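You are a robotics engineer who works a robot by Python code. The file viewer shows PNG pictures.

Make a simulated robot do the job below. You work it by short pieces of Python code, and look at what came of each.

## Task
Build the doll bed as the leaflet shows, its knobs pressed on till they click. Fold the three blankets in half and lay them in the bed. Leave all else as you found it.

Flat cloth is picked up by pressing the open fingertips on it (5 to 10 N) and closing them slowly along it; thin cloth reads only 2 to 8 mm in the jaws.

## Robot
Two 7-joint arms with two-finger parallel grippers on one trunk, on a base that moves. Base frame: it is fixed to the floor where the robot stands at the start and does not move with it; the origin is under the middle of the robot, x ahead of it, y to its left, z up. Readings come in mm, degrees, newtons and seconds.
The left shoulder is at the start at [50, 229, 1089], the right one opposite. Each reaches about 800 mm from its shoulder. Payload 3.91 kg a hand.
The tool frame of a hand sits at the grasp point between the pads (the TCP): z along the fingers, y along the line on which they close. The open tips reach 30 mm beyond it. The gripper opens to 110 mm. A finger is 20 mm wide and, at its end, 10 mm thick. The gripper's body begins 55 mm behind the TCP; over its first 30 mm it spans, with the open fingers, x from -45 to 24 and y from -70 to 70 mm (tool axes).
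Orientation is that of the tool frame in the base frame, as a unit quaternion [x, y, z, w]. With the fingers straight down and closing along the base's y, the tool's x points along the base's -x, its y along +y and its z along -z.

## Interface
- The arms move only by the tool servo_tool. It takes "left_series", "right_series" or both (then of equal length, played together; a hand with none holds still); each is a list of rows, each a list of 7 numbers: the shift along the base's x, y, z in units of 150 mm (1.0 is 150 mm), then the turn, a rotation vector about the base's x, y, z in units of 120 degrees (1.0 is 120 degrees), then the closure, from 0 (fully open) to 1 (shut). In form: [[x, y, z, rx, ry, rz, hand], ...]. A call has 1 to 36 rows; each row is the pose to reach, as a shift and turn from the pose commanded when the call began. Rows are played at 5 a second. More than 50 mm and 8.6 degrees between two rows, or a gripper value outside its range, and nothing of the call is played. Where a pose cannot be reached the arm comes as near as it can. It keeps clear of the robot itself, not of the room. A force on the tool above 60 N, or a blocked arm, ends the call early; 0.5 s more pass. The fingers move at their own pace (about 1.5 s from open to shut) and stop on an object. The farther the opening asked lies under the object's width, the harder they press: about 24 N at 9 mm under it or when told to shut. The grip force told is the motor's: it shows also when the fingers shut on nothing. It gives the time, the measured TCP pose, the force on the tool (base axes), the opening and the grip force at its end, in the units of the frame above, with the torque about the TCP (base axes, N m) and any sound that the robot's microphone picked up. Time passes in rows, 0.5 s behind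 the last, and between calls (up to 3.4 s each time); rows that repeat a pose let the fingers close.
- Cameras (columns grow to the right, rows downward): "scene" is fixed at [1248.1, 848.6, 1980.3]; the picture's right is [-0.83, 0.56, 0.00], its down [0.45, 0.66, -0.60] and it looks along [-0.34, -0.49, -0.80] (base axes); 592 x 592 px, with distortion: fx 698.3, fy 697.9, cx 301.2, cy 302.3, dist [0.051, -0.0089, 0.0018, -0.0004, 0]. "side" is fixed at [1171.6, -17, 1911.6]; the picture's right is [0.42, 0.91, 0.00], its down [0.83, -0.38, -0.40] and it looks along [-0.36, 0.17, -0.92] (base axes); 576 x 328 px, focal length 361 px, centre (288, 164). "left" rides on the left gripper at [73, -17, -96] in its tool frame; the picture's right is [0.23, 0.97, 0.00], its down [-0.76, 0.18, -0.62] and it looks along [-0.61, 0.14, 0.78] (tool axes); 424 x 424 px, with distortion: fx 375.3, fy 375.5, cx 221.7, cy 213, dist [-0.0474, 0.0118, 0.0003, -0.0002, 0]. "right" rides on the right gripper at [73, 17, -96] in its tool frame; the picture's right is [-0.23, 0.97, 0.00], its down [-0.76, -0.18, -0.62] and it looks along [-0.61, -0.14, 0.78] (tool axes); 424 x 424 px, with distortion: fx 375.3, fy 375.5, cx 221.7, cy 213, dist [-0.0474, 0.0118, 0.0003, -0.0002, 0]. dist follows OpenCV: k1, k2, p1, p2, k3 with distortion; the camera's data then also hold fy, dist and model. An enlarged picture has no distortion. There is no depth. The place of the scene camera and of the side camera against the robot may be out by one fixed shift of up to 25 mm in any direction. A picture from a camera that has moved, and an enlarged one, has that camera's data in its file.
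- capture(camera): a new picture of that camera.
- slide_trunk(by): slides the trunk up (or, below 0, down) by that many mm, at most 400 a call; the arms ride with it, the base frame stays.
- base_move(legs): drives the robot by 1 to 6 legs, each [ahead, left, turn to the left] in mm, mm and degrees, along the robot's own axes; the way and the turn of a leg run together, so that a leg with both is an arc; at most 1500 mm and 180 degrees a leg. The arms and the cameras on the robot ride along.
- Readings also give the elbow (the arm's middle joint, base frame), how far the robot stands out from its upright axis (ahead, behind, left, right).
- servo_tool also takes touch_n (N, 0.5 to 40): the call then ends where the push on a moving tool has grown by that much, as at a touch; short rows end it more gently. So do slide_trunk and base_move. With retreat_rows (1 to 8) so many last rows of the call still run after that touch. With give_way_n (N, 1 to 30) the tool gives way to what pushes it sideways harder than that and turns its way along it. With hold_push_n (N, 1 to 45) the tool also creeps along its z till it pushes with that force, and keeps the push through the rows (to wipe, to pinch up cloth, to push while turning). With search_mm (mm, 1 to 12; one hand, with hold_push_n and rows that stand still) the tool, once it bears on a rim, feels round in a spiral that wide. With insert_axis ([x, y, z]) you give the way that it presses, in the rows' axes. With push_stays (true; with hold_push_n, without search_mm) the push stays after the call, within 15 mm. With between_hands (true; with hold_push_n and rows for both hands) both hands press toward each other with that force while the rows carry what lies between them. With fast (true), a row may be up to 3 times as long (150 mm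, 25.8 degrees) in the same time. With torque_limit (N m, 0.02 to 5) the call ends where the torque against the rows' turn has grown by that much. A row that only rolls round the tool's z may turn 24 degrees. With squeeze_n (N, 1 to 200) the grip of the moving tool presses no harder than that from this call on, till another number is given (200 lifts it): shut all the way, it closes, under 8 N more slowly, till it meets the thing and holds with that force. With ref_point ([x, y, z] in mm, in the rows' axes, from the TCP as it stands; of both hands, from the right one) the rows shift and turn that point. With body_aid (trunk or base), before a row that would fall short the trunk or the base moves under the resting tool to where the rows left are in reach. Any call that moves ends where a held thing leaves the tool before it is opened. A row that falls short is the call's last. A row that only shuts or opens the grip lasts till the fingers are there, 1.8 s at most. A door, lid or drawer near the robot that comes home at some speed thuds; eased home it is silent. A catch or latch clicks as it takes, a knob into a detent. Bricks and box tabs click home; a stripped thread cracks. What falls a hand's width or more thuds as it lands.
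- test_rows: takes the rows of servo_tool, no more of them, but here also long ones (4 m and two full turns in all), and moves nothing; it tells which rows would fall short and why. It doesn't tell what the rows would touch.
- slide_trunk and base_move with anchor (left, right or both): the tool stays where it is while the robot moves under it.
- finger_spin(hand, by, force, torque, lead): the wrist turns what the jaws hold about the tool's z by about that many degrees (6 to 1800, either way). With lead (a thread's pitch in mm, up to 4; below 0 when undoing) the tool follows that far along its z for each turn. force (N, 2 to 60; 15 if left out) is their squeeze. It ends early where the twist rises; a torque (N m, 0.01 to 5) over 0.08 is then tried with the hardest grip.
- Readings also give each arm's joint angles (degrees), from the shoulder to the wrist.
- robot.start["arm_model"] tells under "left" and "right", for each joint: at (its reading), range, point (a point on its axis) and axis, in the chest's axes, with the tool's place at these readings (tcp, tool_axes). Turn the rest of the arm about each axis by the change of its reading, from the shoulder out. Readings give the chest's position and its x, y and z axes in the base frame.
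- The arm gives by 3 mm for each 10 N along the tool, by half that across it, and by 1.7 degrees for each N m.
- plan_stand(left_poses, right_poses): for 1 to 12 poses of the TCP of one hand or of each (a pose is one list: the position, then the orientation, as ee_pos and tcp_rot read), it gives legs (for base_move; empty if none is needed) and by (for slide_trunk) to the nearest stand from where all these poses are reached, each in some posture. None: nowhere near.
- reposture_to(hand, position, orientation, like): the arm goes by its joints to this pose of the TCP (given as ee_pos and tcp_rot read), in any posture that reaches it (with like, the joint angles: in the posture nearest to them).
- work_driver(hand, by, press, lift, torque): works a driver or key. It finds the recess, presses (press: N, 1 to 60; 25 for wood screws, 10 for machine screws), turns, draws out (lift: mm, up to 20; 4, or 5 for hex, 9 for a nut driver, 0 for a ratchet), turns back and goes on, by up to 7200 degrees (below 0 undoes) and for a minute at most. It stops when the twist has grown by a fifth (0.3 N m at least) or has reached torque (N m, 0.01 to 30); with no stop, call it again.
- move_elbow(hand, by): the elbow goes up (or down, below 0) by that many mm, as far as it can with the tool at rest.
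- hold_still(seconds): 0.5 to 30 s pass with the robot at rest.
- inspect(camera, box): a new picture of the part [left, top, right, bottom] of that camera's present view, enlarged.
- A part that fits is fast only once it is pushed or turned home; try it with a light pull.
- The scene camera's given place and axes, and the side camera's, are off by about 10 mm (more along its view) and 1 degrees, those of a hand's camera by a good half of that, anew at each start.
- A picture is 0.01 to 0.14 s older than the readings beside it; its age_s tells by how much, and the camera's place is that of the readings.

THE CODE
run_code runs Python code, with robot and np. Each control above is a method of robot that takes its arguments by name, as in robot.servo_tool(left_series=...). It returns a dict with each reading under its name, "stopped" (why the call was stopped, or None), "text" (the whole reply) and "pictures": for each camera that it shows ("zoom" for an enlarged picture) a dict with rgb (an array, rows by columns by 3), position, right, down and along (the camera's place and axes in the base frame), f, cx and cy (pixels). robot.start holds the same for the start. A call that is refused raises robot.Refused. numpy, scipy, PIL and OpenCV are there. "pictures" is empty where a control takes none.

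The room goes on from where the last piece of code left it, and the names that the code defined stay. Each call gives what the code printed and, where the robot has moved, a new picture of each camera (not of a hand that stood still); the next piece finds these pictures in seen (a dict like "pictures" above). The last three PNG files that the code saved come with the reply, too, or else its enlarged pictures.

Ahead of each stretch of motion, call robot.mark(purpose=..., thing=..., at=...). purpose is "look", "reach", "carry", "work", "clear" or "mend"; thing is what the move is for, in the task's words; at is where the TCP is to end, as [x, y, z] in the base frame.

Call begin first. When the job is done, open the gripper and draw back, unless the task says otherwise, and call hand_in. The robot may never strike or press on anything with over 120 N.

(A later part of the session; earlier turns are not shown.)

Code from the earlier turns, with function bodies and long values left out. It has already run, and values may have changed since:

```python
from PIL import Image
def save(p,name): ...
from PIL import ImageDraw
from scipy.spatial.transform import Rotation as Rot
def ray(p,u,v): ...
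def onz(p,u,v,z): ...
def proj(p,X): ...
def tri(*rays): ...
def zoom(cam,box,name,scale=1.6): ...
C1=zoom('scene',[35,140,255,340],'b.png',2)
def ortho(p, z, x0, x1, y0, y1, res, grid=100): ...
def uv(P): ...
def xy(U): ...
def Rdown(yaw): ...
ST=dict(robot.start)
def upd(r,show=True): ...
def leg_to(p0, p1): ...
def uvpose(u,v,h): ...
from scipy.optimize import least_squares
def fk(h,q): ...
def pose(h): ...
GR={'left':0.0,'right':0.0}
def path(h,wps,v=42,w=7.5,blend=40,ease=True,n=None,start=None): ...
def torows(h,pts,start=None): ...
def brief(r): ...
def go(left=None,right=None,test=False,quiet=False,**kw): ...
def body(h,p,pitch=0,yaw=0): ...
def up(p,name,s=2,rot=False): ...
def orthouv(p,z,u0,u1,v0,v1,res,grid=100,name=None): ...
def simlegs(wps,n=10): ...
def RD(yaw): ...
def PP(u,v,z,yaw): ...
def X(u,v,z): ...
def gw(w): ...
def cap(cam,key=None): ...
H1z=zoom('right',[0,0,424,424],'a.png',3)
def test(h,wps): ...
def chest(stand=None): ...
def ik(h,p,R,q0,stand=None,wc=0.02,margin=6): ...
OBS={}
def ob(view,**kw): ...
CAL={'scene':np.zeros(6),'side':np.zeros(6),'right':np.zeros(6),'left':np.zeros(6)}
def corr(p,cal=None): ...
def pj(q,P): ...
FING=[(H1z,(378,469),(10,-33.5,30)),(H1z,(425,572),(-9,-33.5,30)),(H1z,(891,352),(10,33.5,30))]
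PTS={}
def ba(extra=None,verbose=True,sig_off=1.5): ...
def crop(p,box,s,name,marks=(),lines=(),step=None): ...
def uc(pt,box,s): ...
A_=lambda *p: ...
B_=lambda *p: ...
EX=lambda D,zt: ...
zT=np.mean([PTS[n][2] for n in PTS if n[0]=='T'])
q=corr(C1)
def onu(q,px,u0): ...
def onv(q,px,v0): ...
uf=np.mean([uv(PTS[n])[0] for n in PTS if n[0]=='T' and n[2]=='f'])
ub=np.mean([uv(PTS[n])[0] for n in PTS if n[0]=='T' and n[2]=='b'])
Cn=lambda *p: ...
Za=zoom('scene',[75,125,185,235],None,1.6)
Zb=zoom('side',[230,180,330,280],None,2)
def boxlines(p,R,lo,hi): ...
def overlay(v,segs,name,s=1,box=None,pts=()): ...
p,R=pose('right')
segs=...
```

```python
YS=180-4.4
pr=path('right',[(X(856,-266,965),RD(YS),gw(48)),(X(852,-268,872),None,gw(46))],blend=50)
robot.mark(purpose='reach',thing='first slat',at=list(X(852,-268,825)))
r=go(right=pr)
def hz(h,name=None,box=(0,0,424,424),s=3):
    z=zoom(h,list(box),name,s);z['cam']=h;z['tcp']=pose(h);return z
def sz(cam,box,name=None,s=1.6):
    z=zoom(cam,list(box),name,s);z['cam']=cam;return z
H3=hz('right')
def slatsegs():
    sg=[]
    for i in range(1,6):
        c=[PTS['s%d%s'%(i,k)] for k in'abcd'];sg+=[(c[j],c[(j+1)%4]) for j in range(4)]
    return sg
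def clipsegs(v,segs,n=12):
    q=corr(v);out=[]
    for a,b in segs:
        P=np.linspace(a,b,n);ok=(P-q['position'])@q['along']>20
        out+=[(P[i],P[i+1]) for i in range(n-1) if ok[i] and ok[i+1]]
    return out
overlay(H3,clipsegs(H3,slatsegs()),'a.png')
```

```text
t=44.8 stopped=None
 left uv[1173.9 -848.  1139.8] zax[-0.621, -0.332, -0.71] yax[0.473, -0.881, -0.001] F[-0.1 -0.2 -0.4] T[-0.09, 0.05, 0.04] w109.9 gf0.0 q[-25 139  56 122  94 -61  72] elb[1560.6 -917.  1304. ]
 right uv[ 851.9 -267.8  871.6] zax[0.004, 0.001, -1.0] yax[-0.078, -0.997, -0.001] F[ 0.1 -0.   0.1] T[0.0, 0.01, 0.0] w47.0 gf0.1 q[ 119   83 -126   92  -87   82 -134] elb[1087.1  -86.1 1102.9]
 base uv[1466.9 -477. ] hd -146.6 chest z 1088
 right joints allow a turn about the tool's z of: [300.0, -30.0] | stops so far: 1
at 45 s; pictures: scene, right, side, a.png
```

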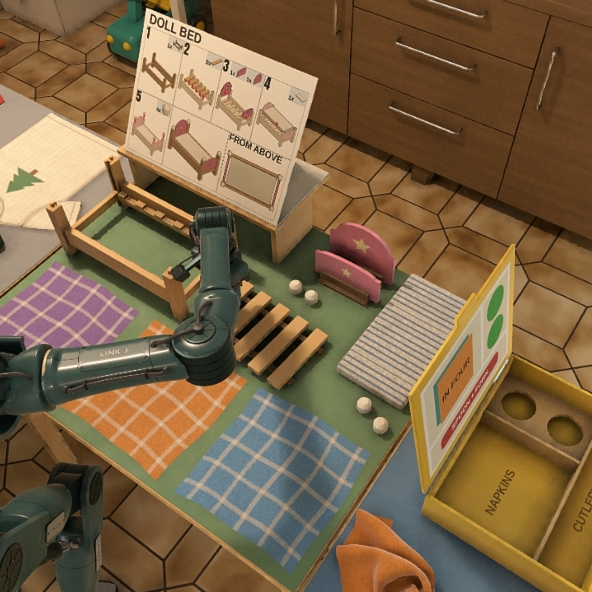

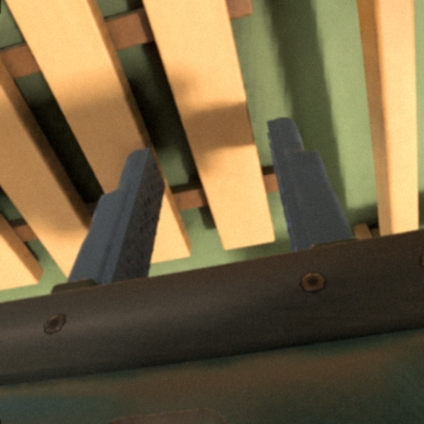

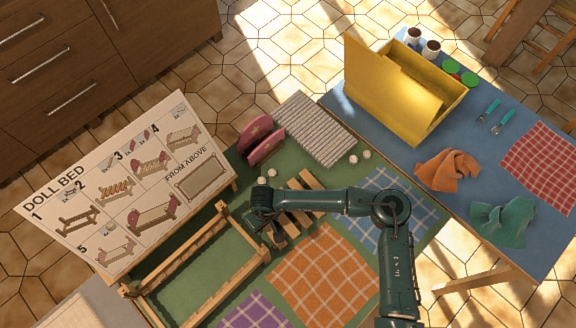

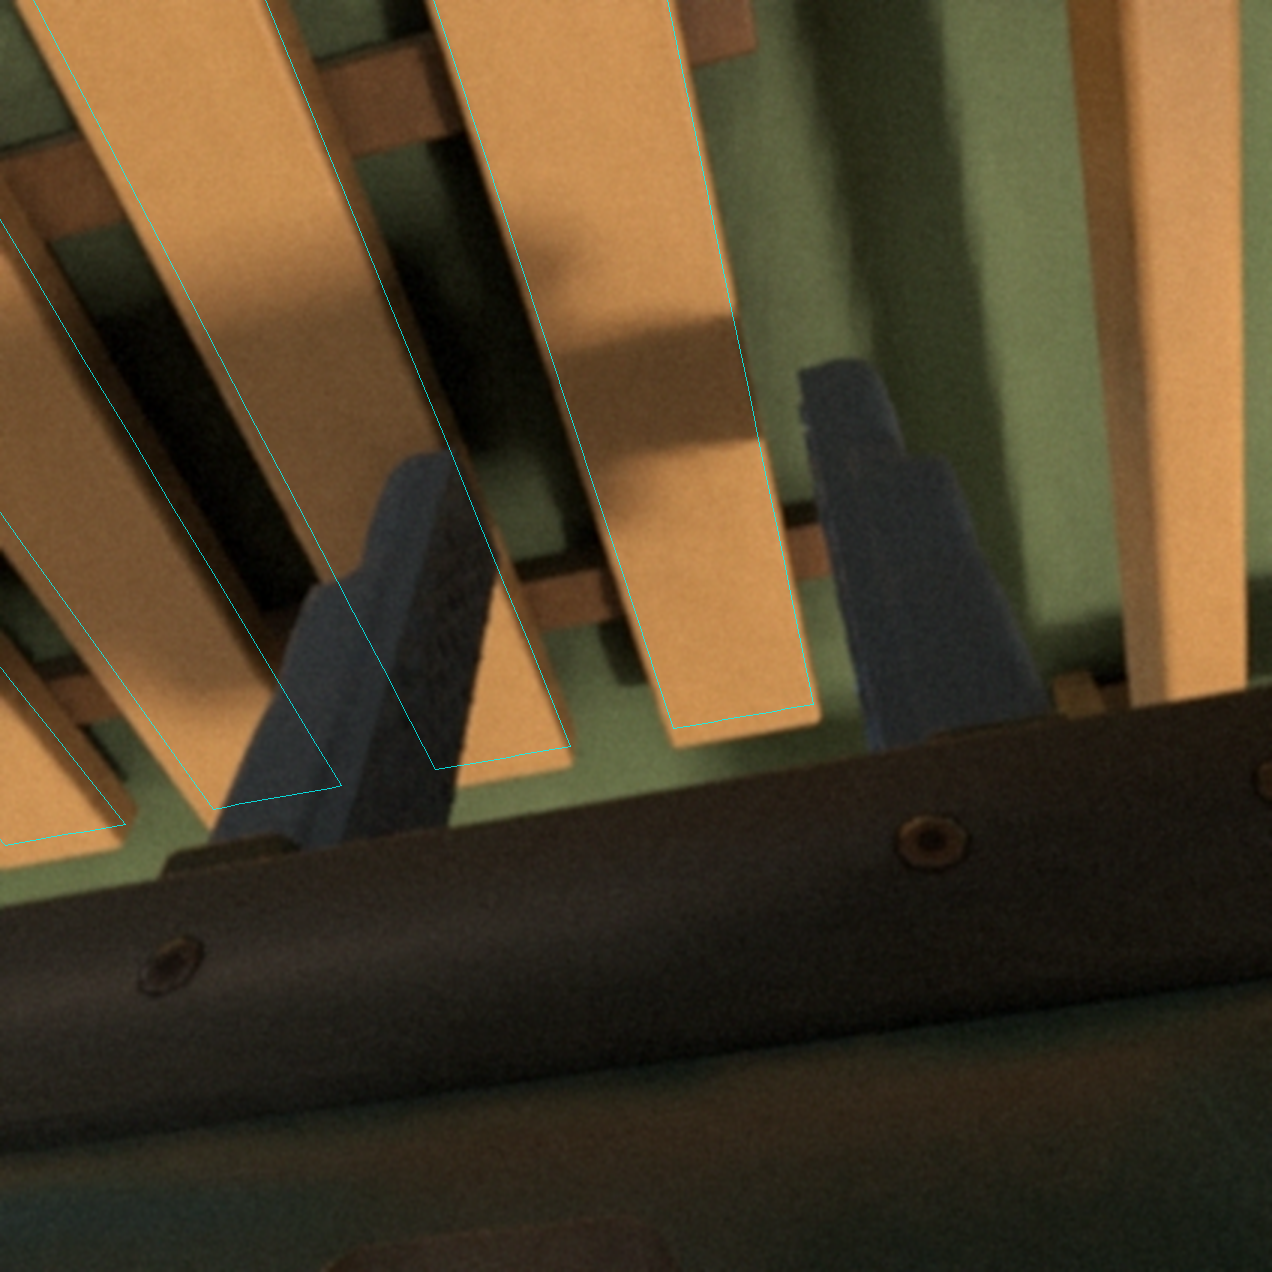

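```python
from scipy.ndimage import map_coordinates, gaussian_filter
def edgept(v,px,dirn,rng=12,sign=0,half=12,ch=None):
    g=v['rgb'].astype(float);g=g.mean(2) if ch is None else g@np.array(ch,float)
    d=np.array(dirn,float);d/=np.linalg.norm(d);n=np.array([-d[1],d[0]])
    s=np.arange(-rng,rng+.01,.25);t=np.arange(-half,half+1)
    P=np.array(px)[None,None]+s[:,None,None]*n+t[None,:,None]*d
    pr=map_coordinates(g,[P[...,1],P[...,0]],order=1,mode='nearest').mean(1)
    gr=np.gradient(gaussian_filter(pr,4));gr=np.abs(gr) if sign==0 else gr*sign
    i=np.argmax(gr);return np.array(px)+s[i]*n,gr[i]*4
LINES=[]
def lineob(v,a,b,pxs,refine=True,rng=8):
    d=np.array(pxs[-1],float)-np.array(pxs[0]) if len(pxs)>1 else None
    for px in pxs:
        if refine: px,g=edgept(v,px,d,rng)
        LINES.append((v,a,b,np.array(px,float)));print(a,b,np.round(px,1))
lineob(H3,'s1b','s1c',[(436,30),(590,495),(660,705)]);lineob(H3,'s1a','s1d',[(692,100),(762,430),(812,680)])
lineob(H3,'s2b','s2c',[(35,30),(180,310),(290,520)]);lineob(H3,'s2a','s2d',[(275,30),(345,210),(440,430)])
ob(H3,s1a=(821,719),s1b=(675,748),s2a=(572,764),s4a=(122,845))
FING+=[(H3,(456,453),(10,-21.5,30)),(H3,(799,370),(10,21.5,30))]
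def ba(extra=None,verbose=True,sig_off=1.5):
    names=list(OBS);cams=['scene','side','right','left'];ix={n:i for i,n in enumerate(names)}
    hv=[]
    for v in [v for n in names for v,_ in OBS[n]]+[l[0] for l in LINES]:
        if v['cam'] in('left','right') and not any(v['tcp'] is w for w in hv): hv.append(v['tcp'])
    def hi(v): return [i for i,w in enumerate(hv) if w is v['tcp']][0]
    P0_=[]
    for n in names:
        if n in PTS: P0_.append(PTS[n])
        elif len(OBS[n])>1: P0_.append(tri(*[ray(corr(v),*px) for v,px in OBS[n]])[0])
        else: P0_.append(onz(corr(OBS[n][0][0]),*OBS[n][0][1],800))
    x0=np.r_[np.concatenate([CAL[c] for c in cams]),np.zeros(6*len(hv)),784,np.ravel(P0_)]
    groups={}
    for i,n in enumerate(names):
        for v,px in OBS[n]: groups.setdefault(id(v),(v,[],[]));groups[id(v)][1].append(i);groups[id(v)][2].append(px)
    def unpack(x):
        cal={c:x[6*i:6*i+6] for i,c in enumerate(cams)};o=x[24:24+6*len(hv)].reshape(-1,6);zt=x[24+6*len(hv)];P=x[25+6*len(hv):].reshape(-1,3);return cal,o,zt,P
    def vq(v,cal,o):
        q=corr(v,cal)
        if v['cam'] in('left','right'):
            e=o[hi(v)];Re=Rot.from_rotvec(np.radians(e[3:])).as_matrix();t=v['tcp'][0]
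            q['position']=t+Re@(q['position']-t)+e[:3]
            for k in('right','down','along'): q[k]=Re@q[k]
        return q
    def f(x,rep=False):
        cal,o,zt,P=unpack(x);res=[];Q={}
        def gq(v):
            if id(v) not in Q: Q[id(v)]=vq(v,cal,o)
            return Q[id(v)]
        for v,idx,px in groups.values():
            e=pj(gq(v),P[idx])-np.array(px)
            if rep:
                m=np.linalg.norm(e,axis=1);print(v['cam'],len(idx),'rms px %.1f'%np.sqrt((m**2).mean()),[(names[idx[j]],round(float(m[j]),1)) for j in np.argsort(-m)[:3]])
            res.append(e.ravel()/v.get('sig',1.5))
        le=[]
        for v,a,b,px in LINES:
            q=gq(v);d=q['right']*(px[0]-q['cx'])+q['down']*(px[1]-q['cy'])+q['along']*q['f']
            n=np.cross(P[ix[a]]-q['position'],P[ix[b]]-q['position']);le.append(n@d/np.linalg.norm(n))
        res.append(np.array(le)/2)
        fe=[]
        for v,px,t in FING:
            p,R=v['tcp'];fe.append(pj(corr(v,cal),p+R.apply(t))[0]-px)
        res.append(np.ravel(fe)/6)
        if rep: print('lines',np.array(le),'fing',np.ravel(fe))
        for c in cams:
            s=(np.array([15,15,20,1,1,1.]) if c in('scene','side') else np.array([3,3,3,.5,.5,.5]));res.append(cal[c]/s)
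        res.append((o/np.array([sig_off]*3+[.2]*3)).ravel())
        res.append(np.array([(P[i,2]-zt)/.7 for i,n in enumerate(names) if n.startswith('t_')]))
        for pre in (('s1','s2','s3','s4','s5'),('T2','T3','T4','T5')):
            zs=np.array([P[i,2] for i,n in enumerate(names) if n[:2] in pre]);res.append((zs-zs.mean())/.3)
        if extra: res.append(np.array(extra(dict(zip(names,P)),zt)))
        return np.concatenate(res)
    s=least_squares(f,x0,loss='soft_l1',f_scale=2,x_scale='jac',max_nfev=30)
    cal,o,zt,P=unpack(s.x)
    for c in cams: CAL[c]=cal[c].copy()
    PTS.update(dict(zip(names,P)))
    if verbose:
        f(s.x,True)
        with np.printoptions(precision=2): print(CAL);print(o);print('table',zt)
    return zt,hv,o
EX=lambda D,zt:[(D['pA'][2]-D['pB'][2])/.3,(D['pC'][2]-D['pD'][2])/.3,(D['pA'][2]-D['pD'][2])/.5]
zt,hv,o=ba(EX)
def slatinfo():
    out={}
    for i in range(1,6):
        c=[uv(PTS['s%d%s'%(i,k)]) for k in'abcd'];m=np.mean(c,0);d=(c[2]+c[3]-c[0]-c[1])/2
        out[i]=m;print(i,m,np.degrees(np.arctan2(d[1],d[0])).round(2),np.linalg.norm(d).round(1),(np.linalg.norm(c[0]-c[1])/2+np.linalg.norm(c[2]-c[3])/2).round(1))
    return out
SL=slatinfo()
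for n in ('pA','pB','pC','pD','T2fm','T5fm'): print(n,uv(PTS[n]))
print(uv(o[-1,:3]))
```

```text
s1b s1c [435.5  30.2]
s1b s1c [587.9 495.7]
s1b s1c [658.6 705.5]
s1a s1d [694.2  99.5]
s1a s1d [756.4 431.2]
s1a s1d [812.7 679.8]
s2b s2c [31.  32.1]
s2b s2c [177.8 311.2]
s2b s2c [288.7 520.7]
s2a s2d [272.7  31. ]
s2a s2d [345.7 209.7]
s2a s2d [434.7 432.2]
scene 29 rms px 0.9 [('s4d', 1.6), ('s1b', 1.4), ('k4', 1.3)]
side 21 rms px 1.8 [('k4', 4.1), ('t_oc', 3.2), ('s1b', 2.7)]
right 29 rms px 1.2 [('t_o15', 2.6), ('t_oc', 2.6), ('s2d', 1.9)]
right 4 rms px 0.9 [('s1a', 1.3), ('s1b', 1.0), ('s4a', 0.7)]
scene 26 rms px 1.4 [('t_pa', 4.3), ('pC', 2.2), ('t_o11', 2.0)]
side 9 rms px 1.6 [('t_o12', 2.4), ('t_p15', 2.3), ('pC', 1.9)]
scene 26 rms px 1.9 [('t_o15', 7.8), ('t_p13', 2.1), ('t_o23', 2.1)]
right 23 rms px 1.5 [('t_o12', 3.6), ('t_o11', 3.0), ('t_p15', 2.0)]
lines [-0.3 -2.3 -1.3  2.3 -4.   0.8  0.6 -1.1 -1.7  1.3  1.  -1. ] fing [-1.1 -3.2  4.8  8.8 -1.1 -0.2  5.9 -5.8 -7.5  4.1]
{'scene': array([ 5.46,  3.3 ,  8.5 ,  0.29, -0.38,  0.82]), 'side': array([-7.97,  8.44, 19.04,  0.65,  0.13, -0.41]), 'right': array([ 2.95,  0.13,  0.69,  0.05, -0.19,  0.37]), 'left': array([-0.,  0.,  0., -0.,  0.,  0.])}
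[[-1.33 -1.79  0.48  0.03  0.04 -0.06]
 [ 0.72 -0.02 -1.55 -0.08 -0.06 -0.05]
 [ 0.57  1.91  1.16  0.1  -0.    0.02]]
table 790.2424702084998
1 [ 852.9 -269.   810.1] -4.38 153.1 29.4
2 [ 857.  -219.2  810.2] -4.46 153.0 29.4
3 [ 860.9 -169.3  810.2] -4.44 153.1 29.4
4 [ 864.7 -119.8  810.1] -4.64 153.2 29.4
5 [868.7 -69.  810.2] -4.58 152.4 29.6
pA [ 744.2 -657.6  938.7]
pB [ 916.1 -655.9  938.7]
pC [ 742.3 -336.9  938.8]
pD [ 913.7 -336.4  938.7]
T2fm [ 764.6 -537.1  847.4]
T5fm [ 763.  -369.5  847.3]
[1.2 1.6 1.2]
at 45 s; pictures: none, as the robot has not moved
```

```python
def grip(h,w,rows=1,**kw):
    p,R=pose(h);return go(**{h:[(p,R,gw(w))]*rows},**kw)
pr=path('right',[(X(851.7,-270.3,825),None,gw(44))],v=25)
pr+=[(pr[-1][0],pr[-1][1],gw(18))]
r=go(right=pr)
H4=hz('right','a.png')
```

```text
t=46.3 stopped=None
 left uv[1175.  -848.  1139.8] zax[-0.621, -0.333, -0.71] yax[0.475, -0.88, -0.002] F[-0.1 -0.3 -0.4] T[-0.08, 0.05, 0.04] w109.9 gf0.0 q[-25 139  56 122  93 -61  72] elb[1560.6 -917.  1304. ]
 right uv[ 851.7 -271.3  831.6] zax[-0.001, 0.006, -1.0] yax[-0.078, -0.997, -0.006] F[ 2.1  2.4 13.6] T[0.1, 0.1, -0.02] w29.0 gf23.5 q[ 112   81 -128   91  -87   74 -133] elb[1079.1  -93.7 1100.9]
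 base uv[1466.9 -477. ] hd -146.6 chest z 1088
 right joints allow a turn about the tool's z of: [300.0, -30.0] | stops so far: 1
at 46 s; pictures: scene, right, side, a.png
```

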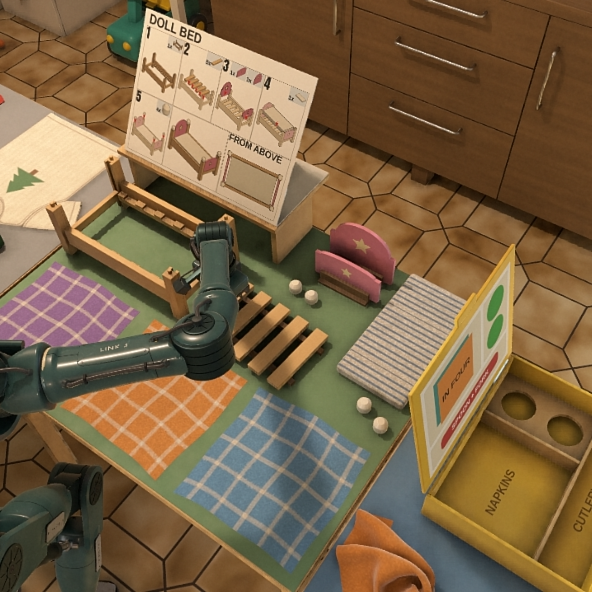

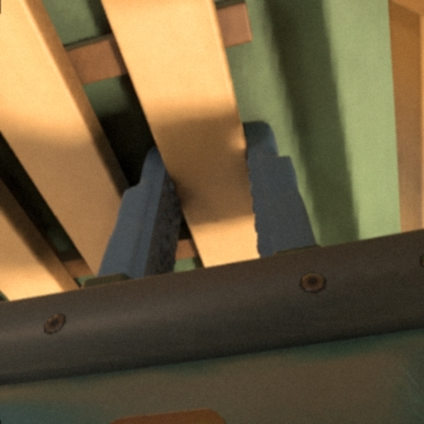

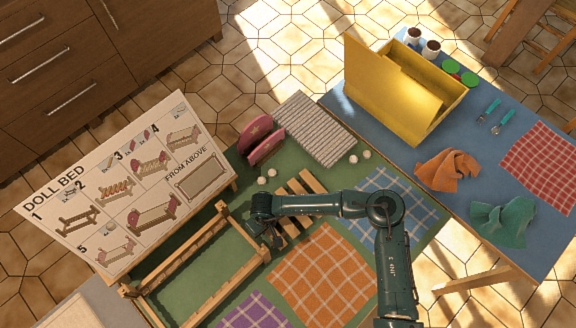

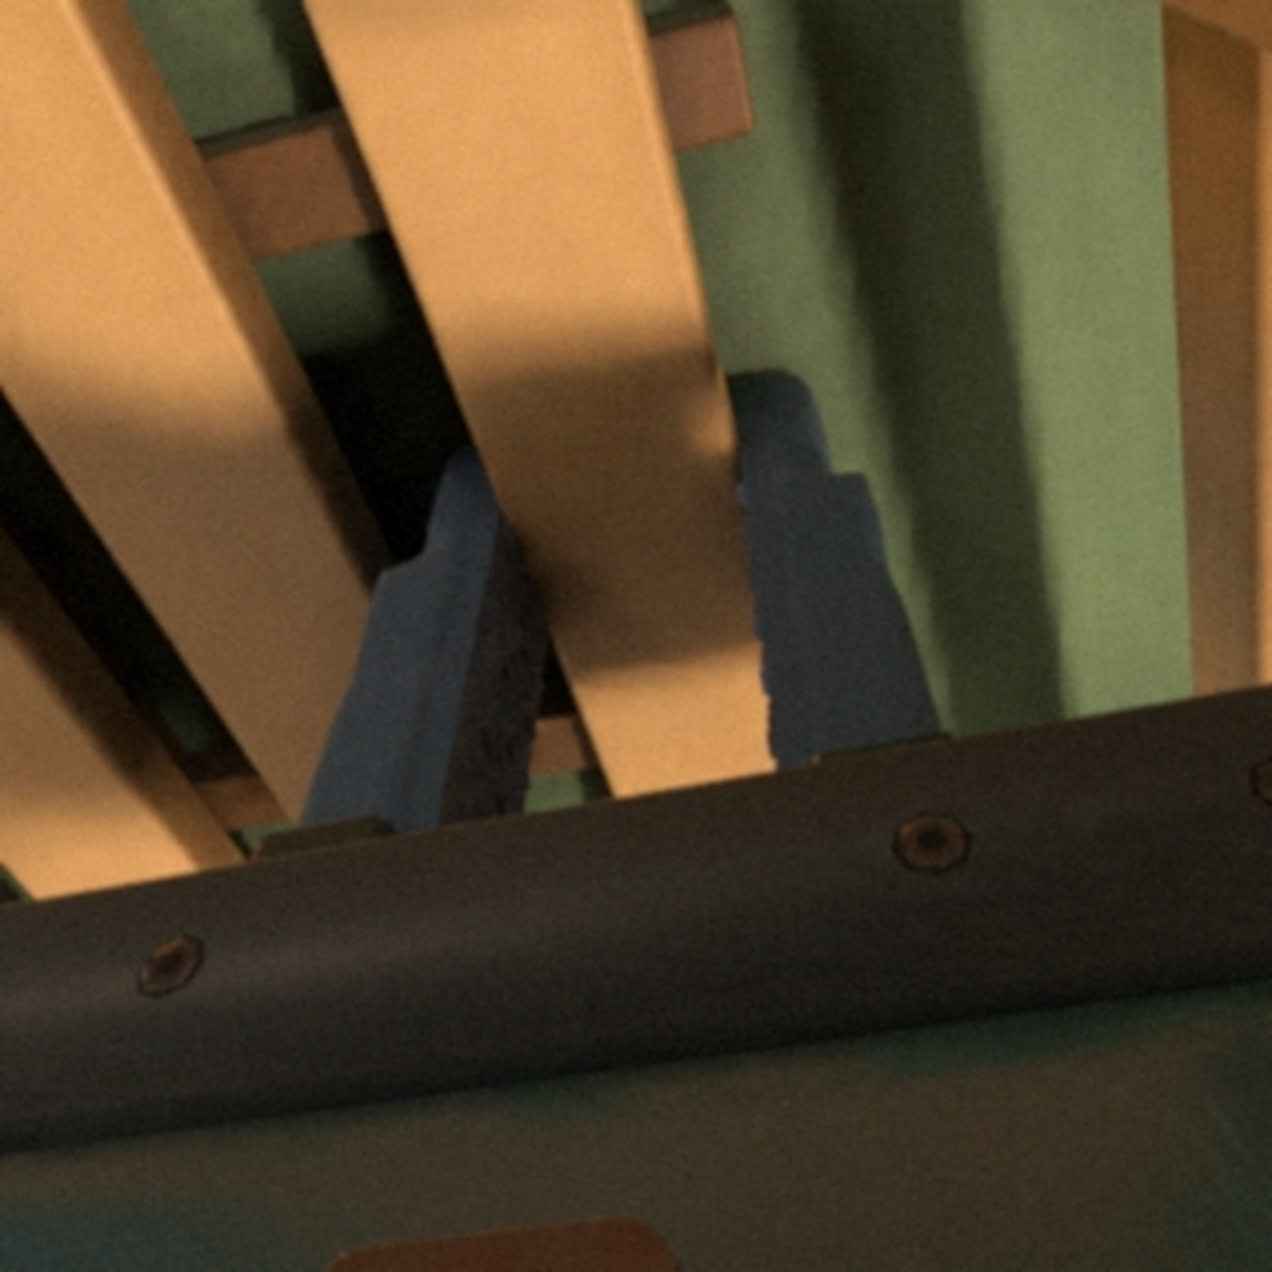

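```python
CMD={'left':None,'right':(X(851.7,-270.3,825),RD(YS))}
def meas(h): return np.array(ST[h+'_ee_pos'],float), Rot.from_quat(ST[h+'_tcp_rot'])
def base_of(h): return CMD[h] if CMD[h] is not None else meas(h)
def torows(h,pts,start=None):
    p0,R0=base_of(h)
    return [[float(x) for x in list((p-p0)/150)+list(np.degrees((R*R0.inv()).as_rotvec())/120)+[min(1,max(0,g))]] for p,R,g in pts]
def go(left=None,right=None,test=False,quiet=False,**kw):
    ser={}
    for h,pts in(('left',left),('right',right)):
        if pts is not None: ser[h]=list(pts)
    N=max(len(x) for x in ser.values())
    for h in ser: ser[h]+= [ser[h][-1]]*(N-len(ser[h]))
    args={h+'_series':torows(h,ser[h]) for h in ser}
    if test:
        r=robot.test_rows(**args);print(N,r['text']);return r
    r=robot.servo_tool(**args,**kw);upd(r,False)
    for h in ser:
        GR[h]=ser[h][-1][2]
        loaded=np.linalg.norm(r[h+'_ft_force'])>2.5
        CMD[h]=(ser[h][-1][0],ser[h][-1][1]) if (loaded and not r.get('stopped') and 'hold_push_n' not in kw) else None
    if not quiet: brief(r)
    return r
def toolray(v,px):
    o_,d=ray(corr(v),*px);p,R=v['tcp'];return R.inv().apply(o_-p),R.inv().apply(d)
def on_tool(v,px,ax,val):
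    o_,d=toolray(v,px);return o_+d*(val-o_[ax])/d[ax]
print(on_tool(H4,(500,510),0,10),on_tool(H4,(545,615),0,-10),on_tool(H4,(740,485),0,10))
for zz in(20,22,24):
    print(zz,[on_tool(H4,edgept(H4,px,d,8)[0],2,zz)[:2] for px,d in[((315,30),(.37,1)),((460,400),(.37,1)),((600,760),(.4,1)),((643,30),(.25,1)),((715,340),(.25,1))]])
```

```text
[ 10.  -14.2  11.6] [-10.  -15.6  17.6] [10.  13.6  6.1]
20 [array([ 59.5, -16.7]), array([ 20.5, -16.8]), array([-39.6, -16.6]), array([52.2, 13.7]), array([20.7, 12.9])]
22 [array([ 59.3, -17.3]), array([ 19.6, -17.4]), array([-41.5, -17.3]), array([51.9, 13.6]), array([19.8, 12.8])]
24 [array([ 59.1, -17.9]), array([ 18.7, -18.1]), array([-43.4, -17.9]), array([51.6, 13.5]), array([18.9, 12.7])]
at 46 s; pictures: none, as the robot has not moved
```

```python
YB=180.3
pr=path('right',[(X(851,-272,1005),RD(YS)),(X(829,-608,1005),RD(YB)),(X(829,-609,915),None)],blend=[45,55])
robot.mark(purpose='carry',thing='first slat',at=list(X(829,-610,872)))
go(right=pr,test=True)
r=go(right=pr)
H5=hz('right','a.png')
Sa=sz('scene',[60,140,170,250],'b.png')
Sb=sz('side',[115,255,215,328],'c.png',2)
```

```text
16 every row is in reach
t=50.0 stopped=None
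 left uv[1173.7 -848.  1139.9] zax[-0.621, -0.332, -0.71] yax[0.473, -0.881, -0.001] F[-0.1 -0.4 -0.4] T[-0.07, 0.05, 0.04] w109.9 gf0.1 q[-25 139  56 122  94 -61  72] elb[1560.6 -917.  1304. ]
 right uv[ 829.2 -609.4  915.4] zax[-0.002, 0.0, -1.0] yax[0.005, -1.0, -0.0] F[ 0.  -0.2 -0.2] T[0.03, 0.02, 0.01] w29.0 gf23.9 q[ 101   27 -111   56  -73   83 -120] elb[ 996.5 -361.5 1136. ]
 base uv[1466.9 -477. ] hd -146.6 chest z 1088
 right joints allow a turn about the tool's z of: [300.0, -50.0] | stops so far: 1
at 50 s; pictures: scene, right, side, a.png, b.png, c.png
```

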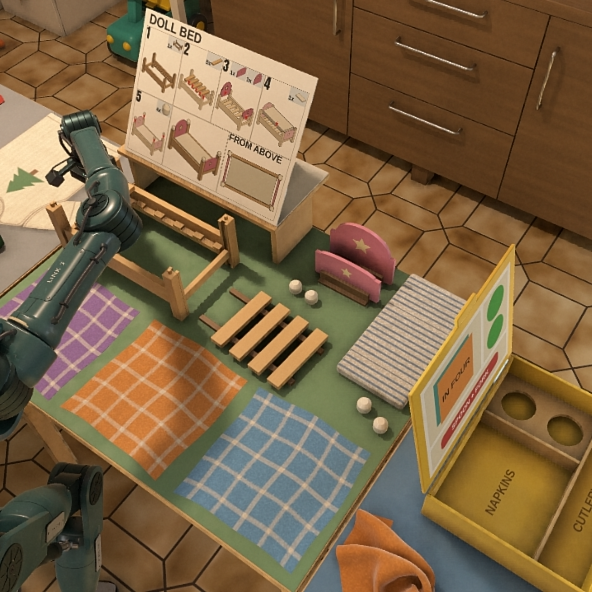

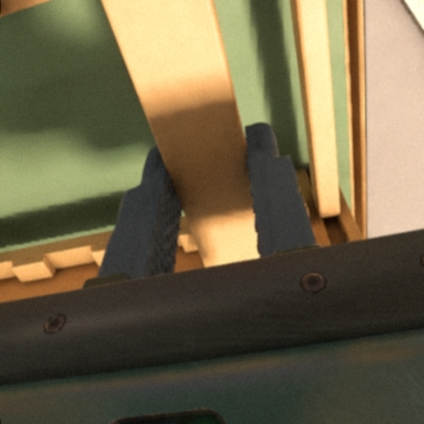

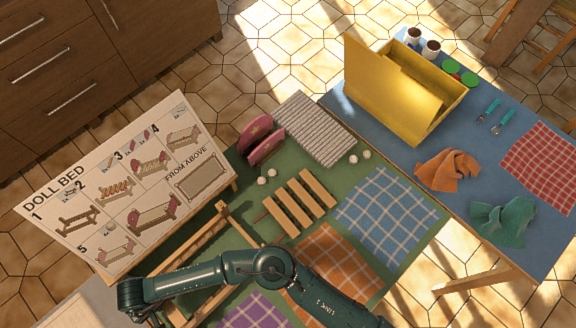

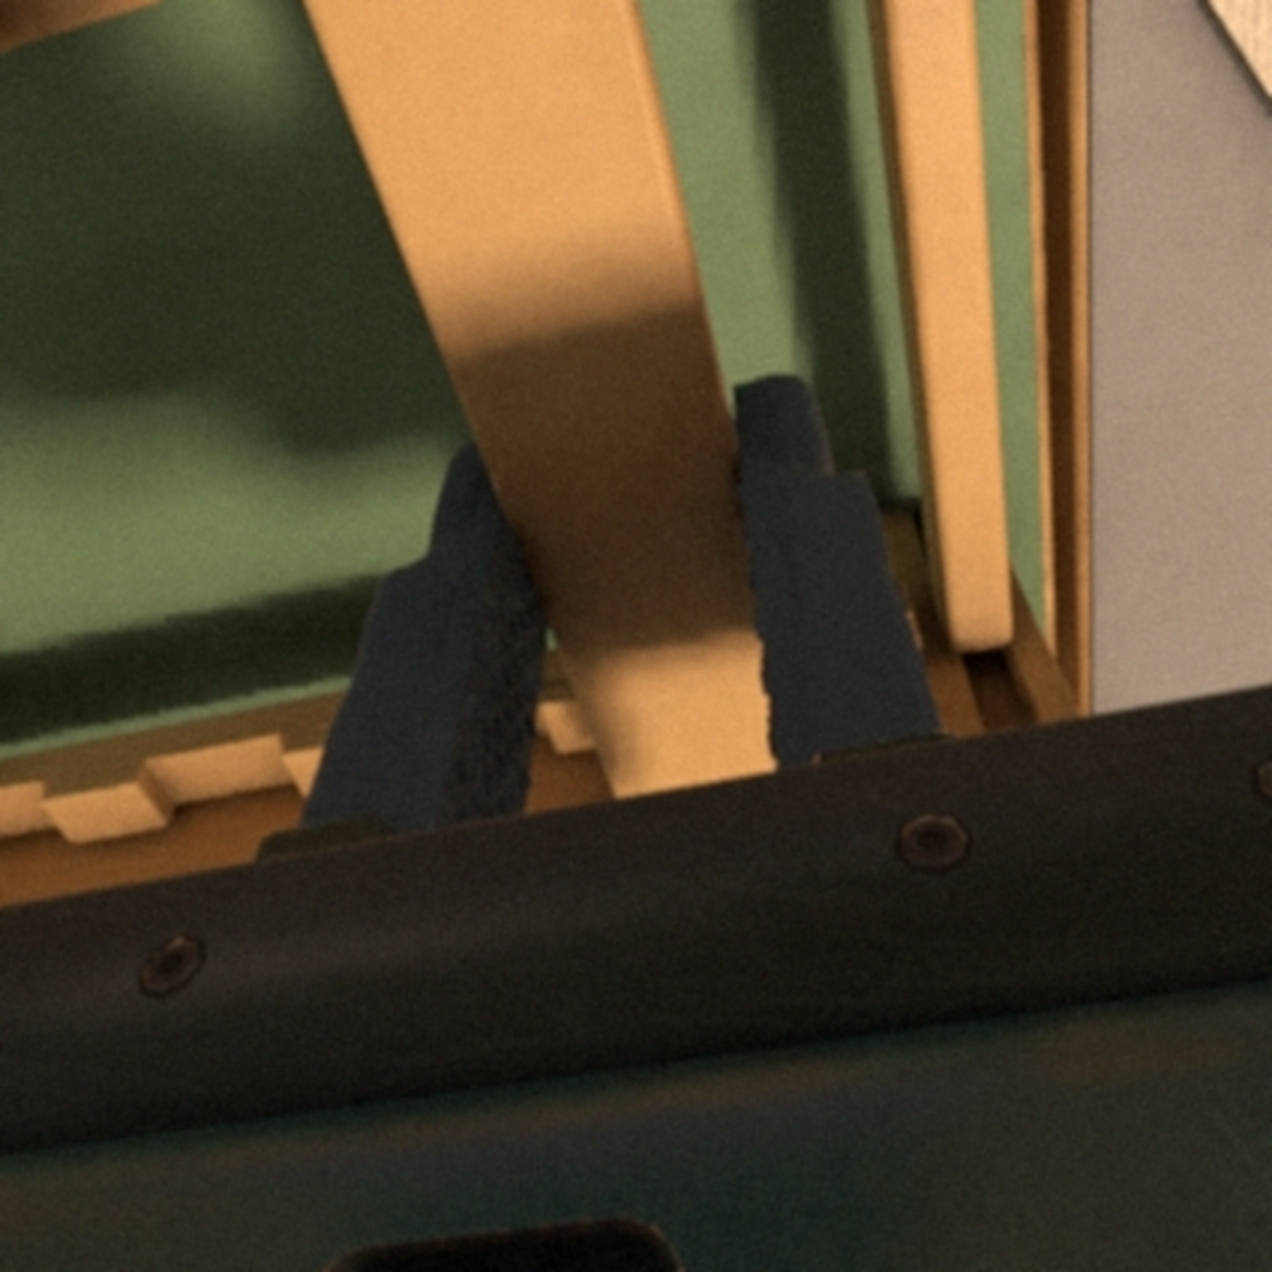

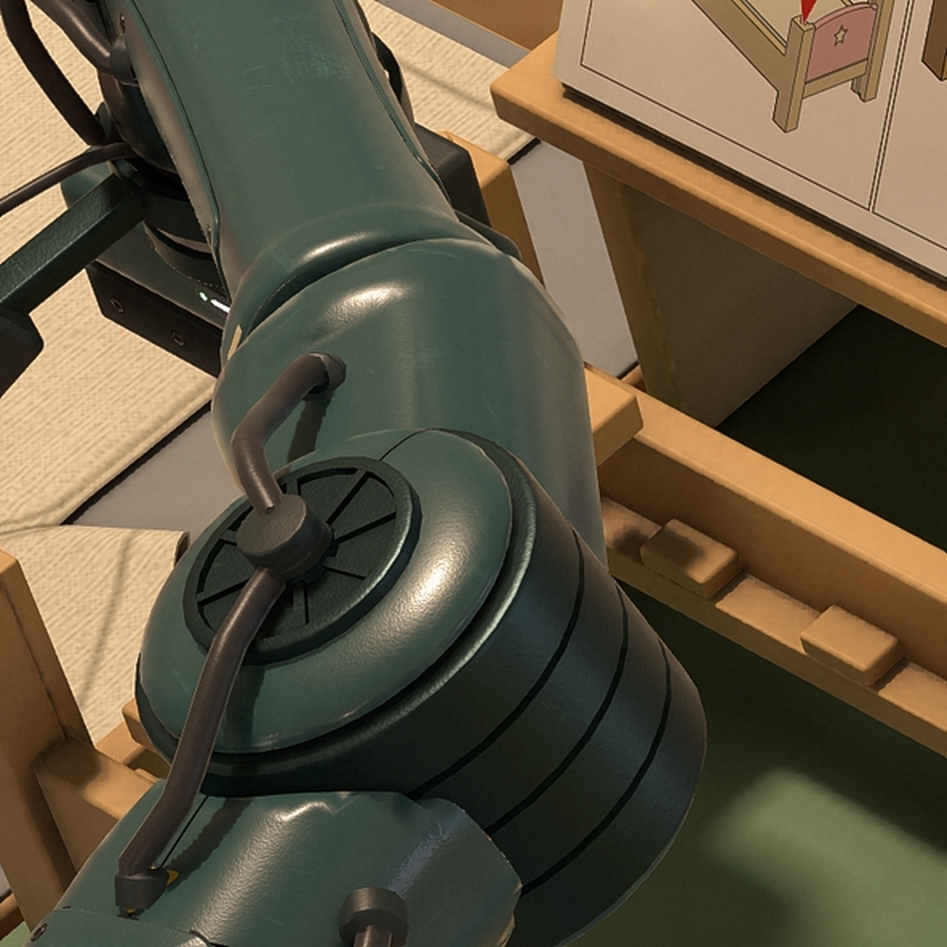

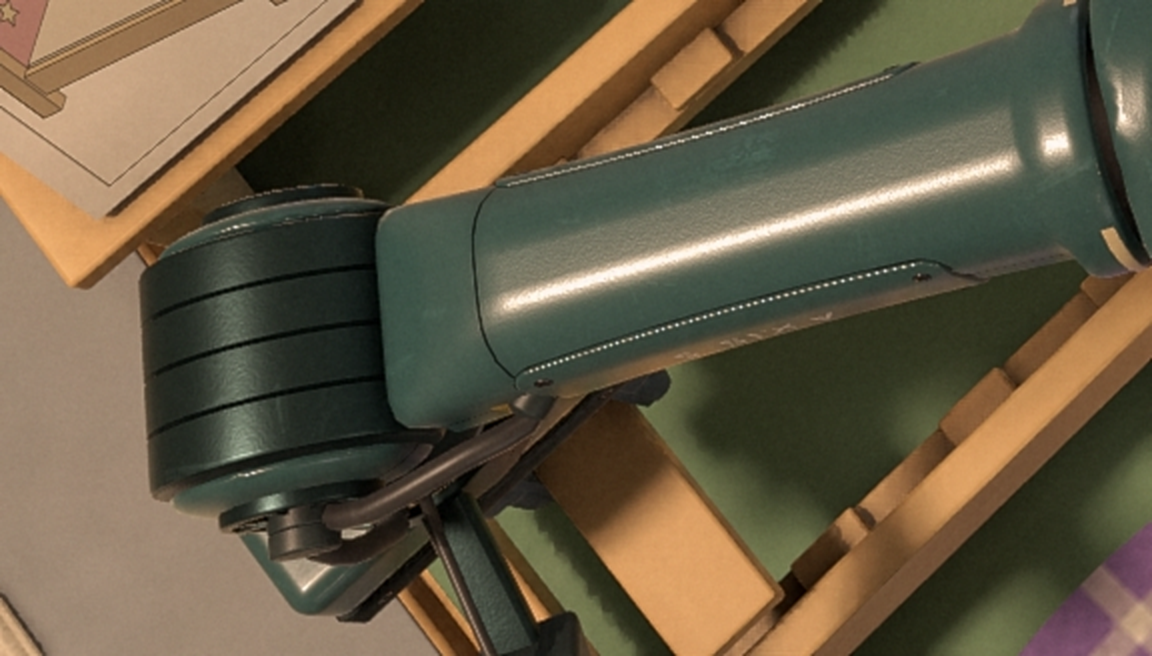

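```python
ob(H5,T3fp=(42,800),T3fm=(136,781),T3bp=(72,843),T3bm=(168,824),T2fp=(284,755),T1fp=(537,704),T1bp=(558,754))
ob(C1,T1fp=A_(304,336),T1bp=A_(347,297),T1fm=A_(229,293))
ob(Sa,T1fp=(700,589),T1bp=(738,552),T1fm=(640,551),T1bm=(675,518),T2fm=(801,638),T2fp=(864,676),T2bm=(834,604),T2bp=(898,640))
ob(C1,T1bm=A_(270,255))
ob(Sb,T2fm=(678,111),T2fp=(731,59),T2bm=(651,80),T2bp=(709,27))
OBS.pop('T1fm');OBS.pop('T1bm')
zt,hv,o=ba(EX)
for n in PTS:
    if n[0] in 'Tp': print(n,uv(PTS[n]))
SL=slatinfo();print('local off',uv(o[-1,:3]))
```

```text
scene 29 rms px 0.9 [('s4d', 1.6), ('s1b', 1.4), ('k4', 1.3)]
side 21 rms px 1.8 [('k4', 4.1), ('t_oc', 3.2), ('s1b', 2.7)]
right 29 rms px 1.2 [('t_oc', 2.7), ('t_o15', 2.7), ('s2d', 1.9)]
right 4 rms px 0.9 [('s1a', 1.4), ('s1b', 1.0), ('s4a', 0.7)]
scene 28 rms px 1.5 [('t_pa', 4.2), ('T3bp', 2.9), ('pC', 2.2)]
side 9 rms px 1.6 [('t_o12', 2.4), ('t_p15', 2.2), ('t_p14', 1.9)]
scene 26 rms px 1.9 [('t_o15', 7.8), ('t_o23', 2.1), ('t_p13', 2.0)]
right 23 rms px 1.5 [('t_o12', 3.5), ('t_o11', 3.0), ('t_pa', 2.0)]
scene 6 rms px 2.4 [('T2fp', 4.7), ('T1fp', 2.4), ('T1bp', 1.4)]
side 4 rms px 1.5 [('T2fp', 2.0), ('T2bm', 1.3), ('T2bp', 1.2)]
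right 7 rms px 0.8 [('T3bp', 1.2), ('T3fm', 1.0), ('T2fp', 0.7)]
lines [-0.3 -2.4 -1.3  2.3 -4.   0.9  0.6 -1.1 -1.7  1.3  1.  -1. ] fing [-1.  -2.5  5.3  9.3 -1.5 -0.8  5.9 -5.3 -7.8  3.8]
{'scene': array([ 4.02,  4.28,  6.89,  0.33, -0.31,  0.96]), 'side': array([-8.19,  7.57, 17.51,  0.63,  0.16, -0.23]), 'right': array([ 3.04,  0.15,  0.65,  0.05, -0.25,  0.51]), 'left': array([ 0.,  0., -0.,  0., -0., -0.])}
[[-1.47 -2.05  0.94  0.05  0.03 -0.07]
 [ 0.48 -0.03 -1.22 -0.08 -0.05 -0.05]
 [ 0.02  1.35  1.49  0.11  0.03  0.01]
 [ 0.89  0.55 -0.98 -0.03 -0.06 -0.01]]
table 790.3749467930555
pC [ 741.6 -336.6  939. ]
pD [ 913.3 -336.6  938.9]
pA [ 742.3 -657.8  939. ]
pB [ 914.5 -656.6  939. ]
T2fm [ 763.6 -536.8  847.5]
T2fp [ 763.3 -515.1  847.4]
T2bm [ 750.  -537.4  847.7]
T2bp [ 750.2 -514.6  847.8]
T3fm [ 763.2 -481.2  847.5]
T3fp [ 763.  -458.7  847.5]
T3bm [ 749.8 -481.4  847.7]
T3bp [ 749.7 -458.1  848. ]
T4fm [ 762.4 -425.3  847.5]
T4fp [ 762.8 -402.5  847.6]
T4bm [ 749.3 -425.2  847.6]
T4bp [ 749.5 -402.4  847.7]
T5fm [ 762.3 -369.3  847.5]
T5fp [ 763.  -350.3  847.6]
T5bm [ 748.7 -369.   847.6]
T1fp [ 764.8 -570.6  847.8]
T1bp [ 750.6 -570.7  848.2]
1 [ 852.5 -268.9  810.3] -4.54 153.2 29.5
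2 [ 856.8 -219.1  810.4] -4.62 153.2 29.5
3 [ 860.8 -169.2  810.3] -4.6 153.2 29.4
4 [ 864.8 -119.6  810.3] -4.8 153.3 29.5
5 [868.9 -68.7 810.3] -4.74 152.5 29.6
local off [ 1.   0.2 -1. ]
at 50 s; pictures: none, as the robot has not moved
```

```python
crop(Sa,(560,340,700,480),5,'a.png',step=20);crop(Sb,(640,480,860,656),4,'b.png',step=20);crop(Sa,(20,660,200,860),4,'c.png',step=20)
```

```text
at 50 s; pictures: a.png, b.png, c.png
```

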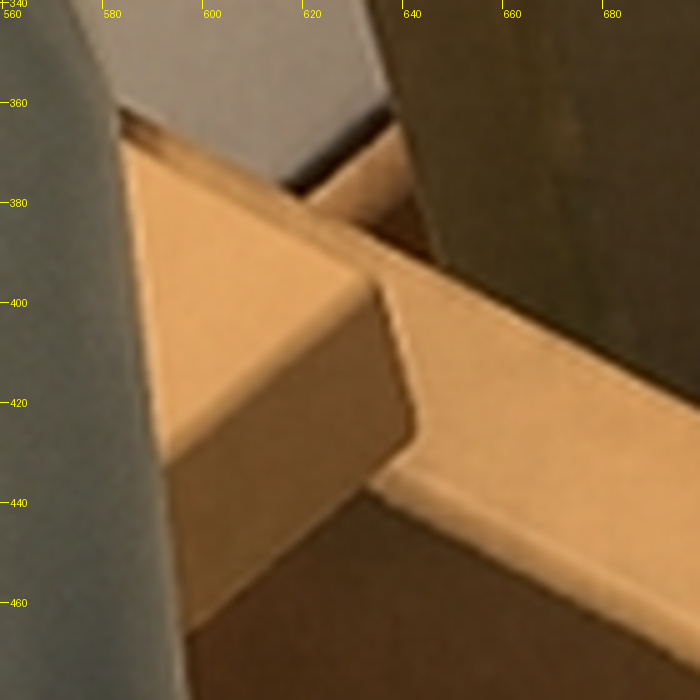

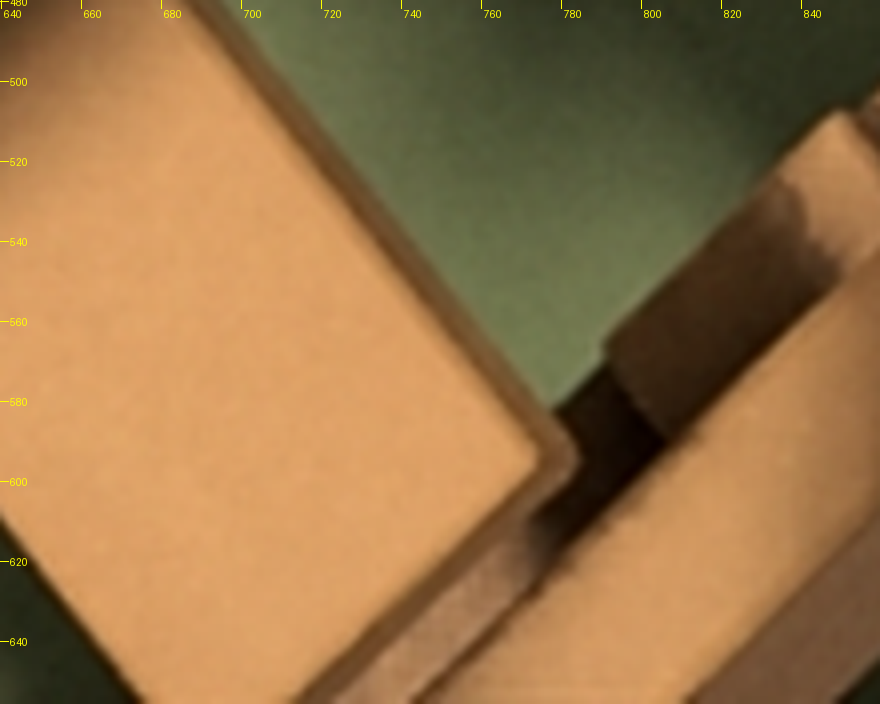

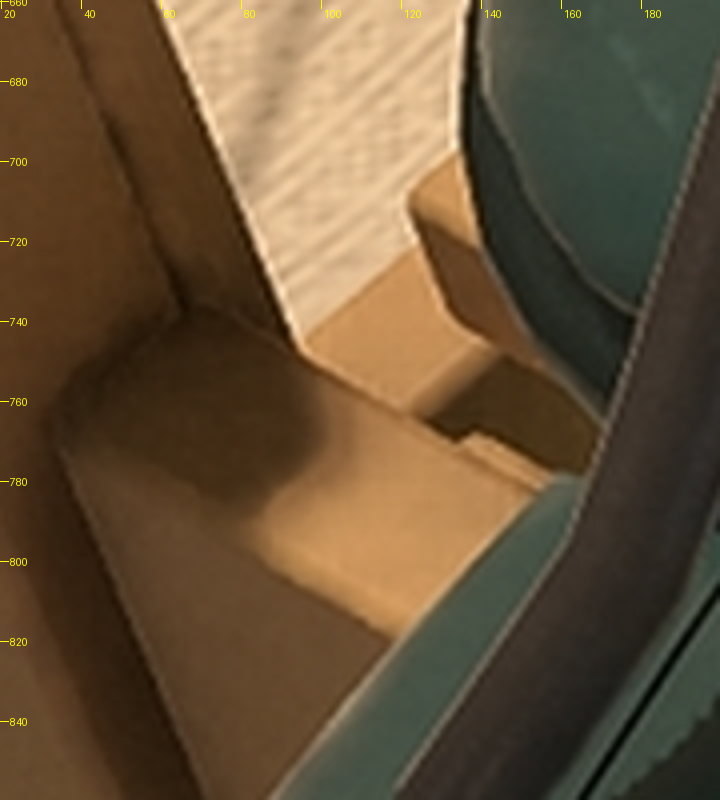

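```python
qa=corr(Sa);qb=corr(Sb)
def sm(x,su,sv,dz=0):
    a=np.radians(x[4]);l=x[3]/2*su;w=14.8*sv
    return X(x[0]+l*np.cos(a)-w*np.sin(a),x[1]+l*np.sin(a)+w*np.cos(a),x[2]-dz)
def f(x):
    return np.r_[pj(qa,sm(x,-1,1))[0]-(635,394.5),pj(qa,sm(x,1,-1))[0]-(120.5,709),pj(qb,sm(x,1,1))[0]-(775,594),pj(qa,sm(x,-1,1,x[5]))[0]-(643.5,427),(x[4]-.3)/.3,(x[3]-153.5)/1]
s=least_squares(f,[829,-609,893,153.5,.3,10]);print(s.x,s.fun)
print('rail inner far',onu(qa,(680,462),750),'near rail top edges at 875',[uv(onz(qa,*p,875.5)) for p in[(95,749),(132,770),(110,813)]],[uv(onz(qb,*p,875.5)) for p in[(746,655),(805,592),(858,542),(812,655)]])
print('far rail top at 875',[uv(onz(qa,*p,875.5)) for p in[(680,462),(680,410)]],[uv(onz(qb,*p,875.5)) for p in[(500,113),(600,25)]])
print('near tooth',uv(onz(qb,790,566,847.6)),uv(onz(qb,850,506,847.6)))
```

```text
[ 827.4 -608.8  892.2  152.9    0.4   11.5] [-0.3 -0.1  0.9 -0.3  0.4  1.1  0.3 -0.1  0.3 -0.6]
rail inner far [ 750.  -584.7  872.9] near rail top edges at 875 [array([ 908.8, -633.8,  875.5]), array([ 908.6, -620.9,  875.5]), array([ 921.9, -614.9,  875.5])] [array([ 907.2, -611.9,  875.5]), array([ 906. , -589.7,  875.5]), array([ 906.2, -570.5,  875.5]), array([ 920.4, -598.5,  875.5])]
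far rail top at 875 [array([ 751.7, -582.4,  875.5]), array([ 737.5, -595.6,  875.5])] [array([ 735.2, -572.9,  875.5]), array([ 735.2, -535.4,  875.5])]
near tooth [ 892.2 -593.1  847.6] [ 891.7 -570.1  847.6]
at 50 s; pictures: none, as the robot has not moved
```

```python
R_=RD(YB);g=GR['right']
pts=[(X(829.6,-610.4,z),R_,g) for z in (908,898,888,880,875,871)]
r=go(right=pts,touch_n=3)
H6=hz('right','a.png');Sa2=sz('scene',[60,140,170,250],'b.png');Sb2=sz('side',[115,255,215,328],'c.png',2)
```

```text
t=52.3 stopped=stopped in row 6 (right hand): the force on the tool changed by as much as was asked; the commanded pose now lies on the row's line, as far along as the tool got
 left uv[1173.6 -847.9 1139.8] zax[-0.621, -0.332, -0.71] yax[0.473, -0.881, -0.001] F[ 0.1 -0.3 -0.3] T[-0.07, 0.05, 0.03] w109.9 gf0.1 q[-25 139  56 122  94 -61  72] elb[1560.6 -917.  1304. ]
 right uv[ 829.5 -610.6  880.6] zax[-0.002, 0.002, -1.0] yax[0.005, -1.0, -0.002] F[-0.2 -0.2 -0.1] T[0.02, -0.02, 0.0] w29.0 gf24.1 q[  98   27 -111   56  -74   80 -120] elb[ 994.5 -364.2 1118.8]
 base uv[1466.9 -477. ] hd -146.6 chest z 1088
 right joints allow a turn about the tool's z of: [300.0, -50.0] | stops so far: 1 | stopped in row 6 (right hand): the force on the tool changed by as much as was asked; the commanded pose now lies on the row's line, as far along as the tool got
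at 52 s; pictures: scene, right, side, a.png, b.png, c.png
```

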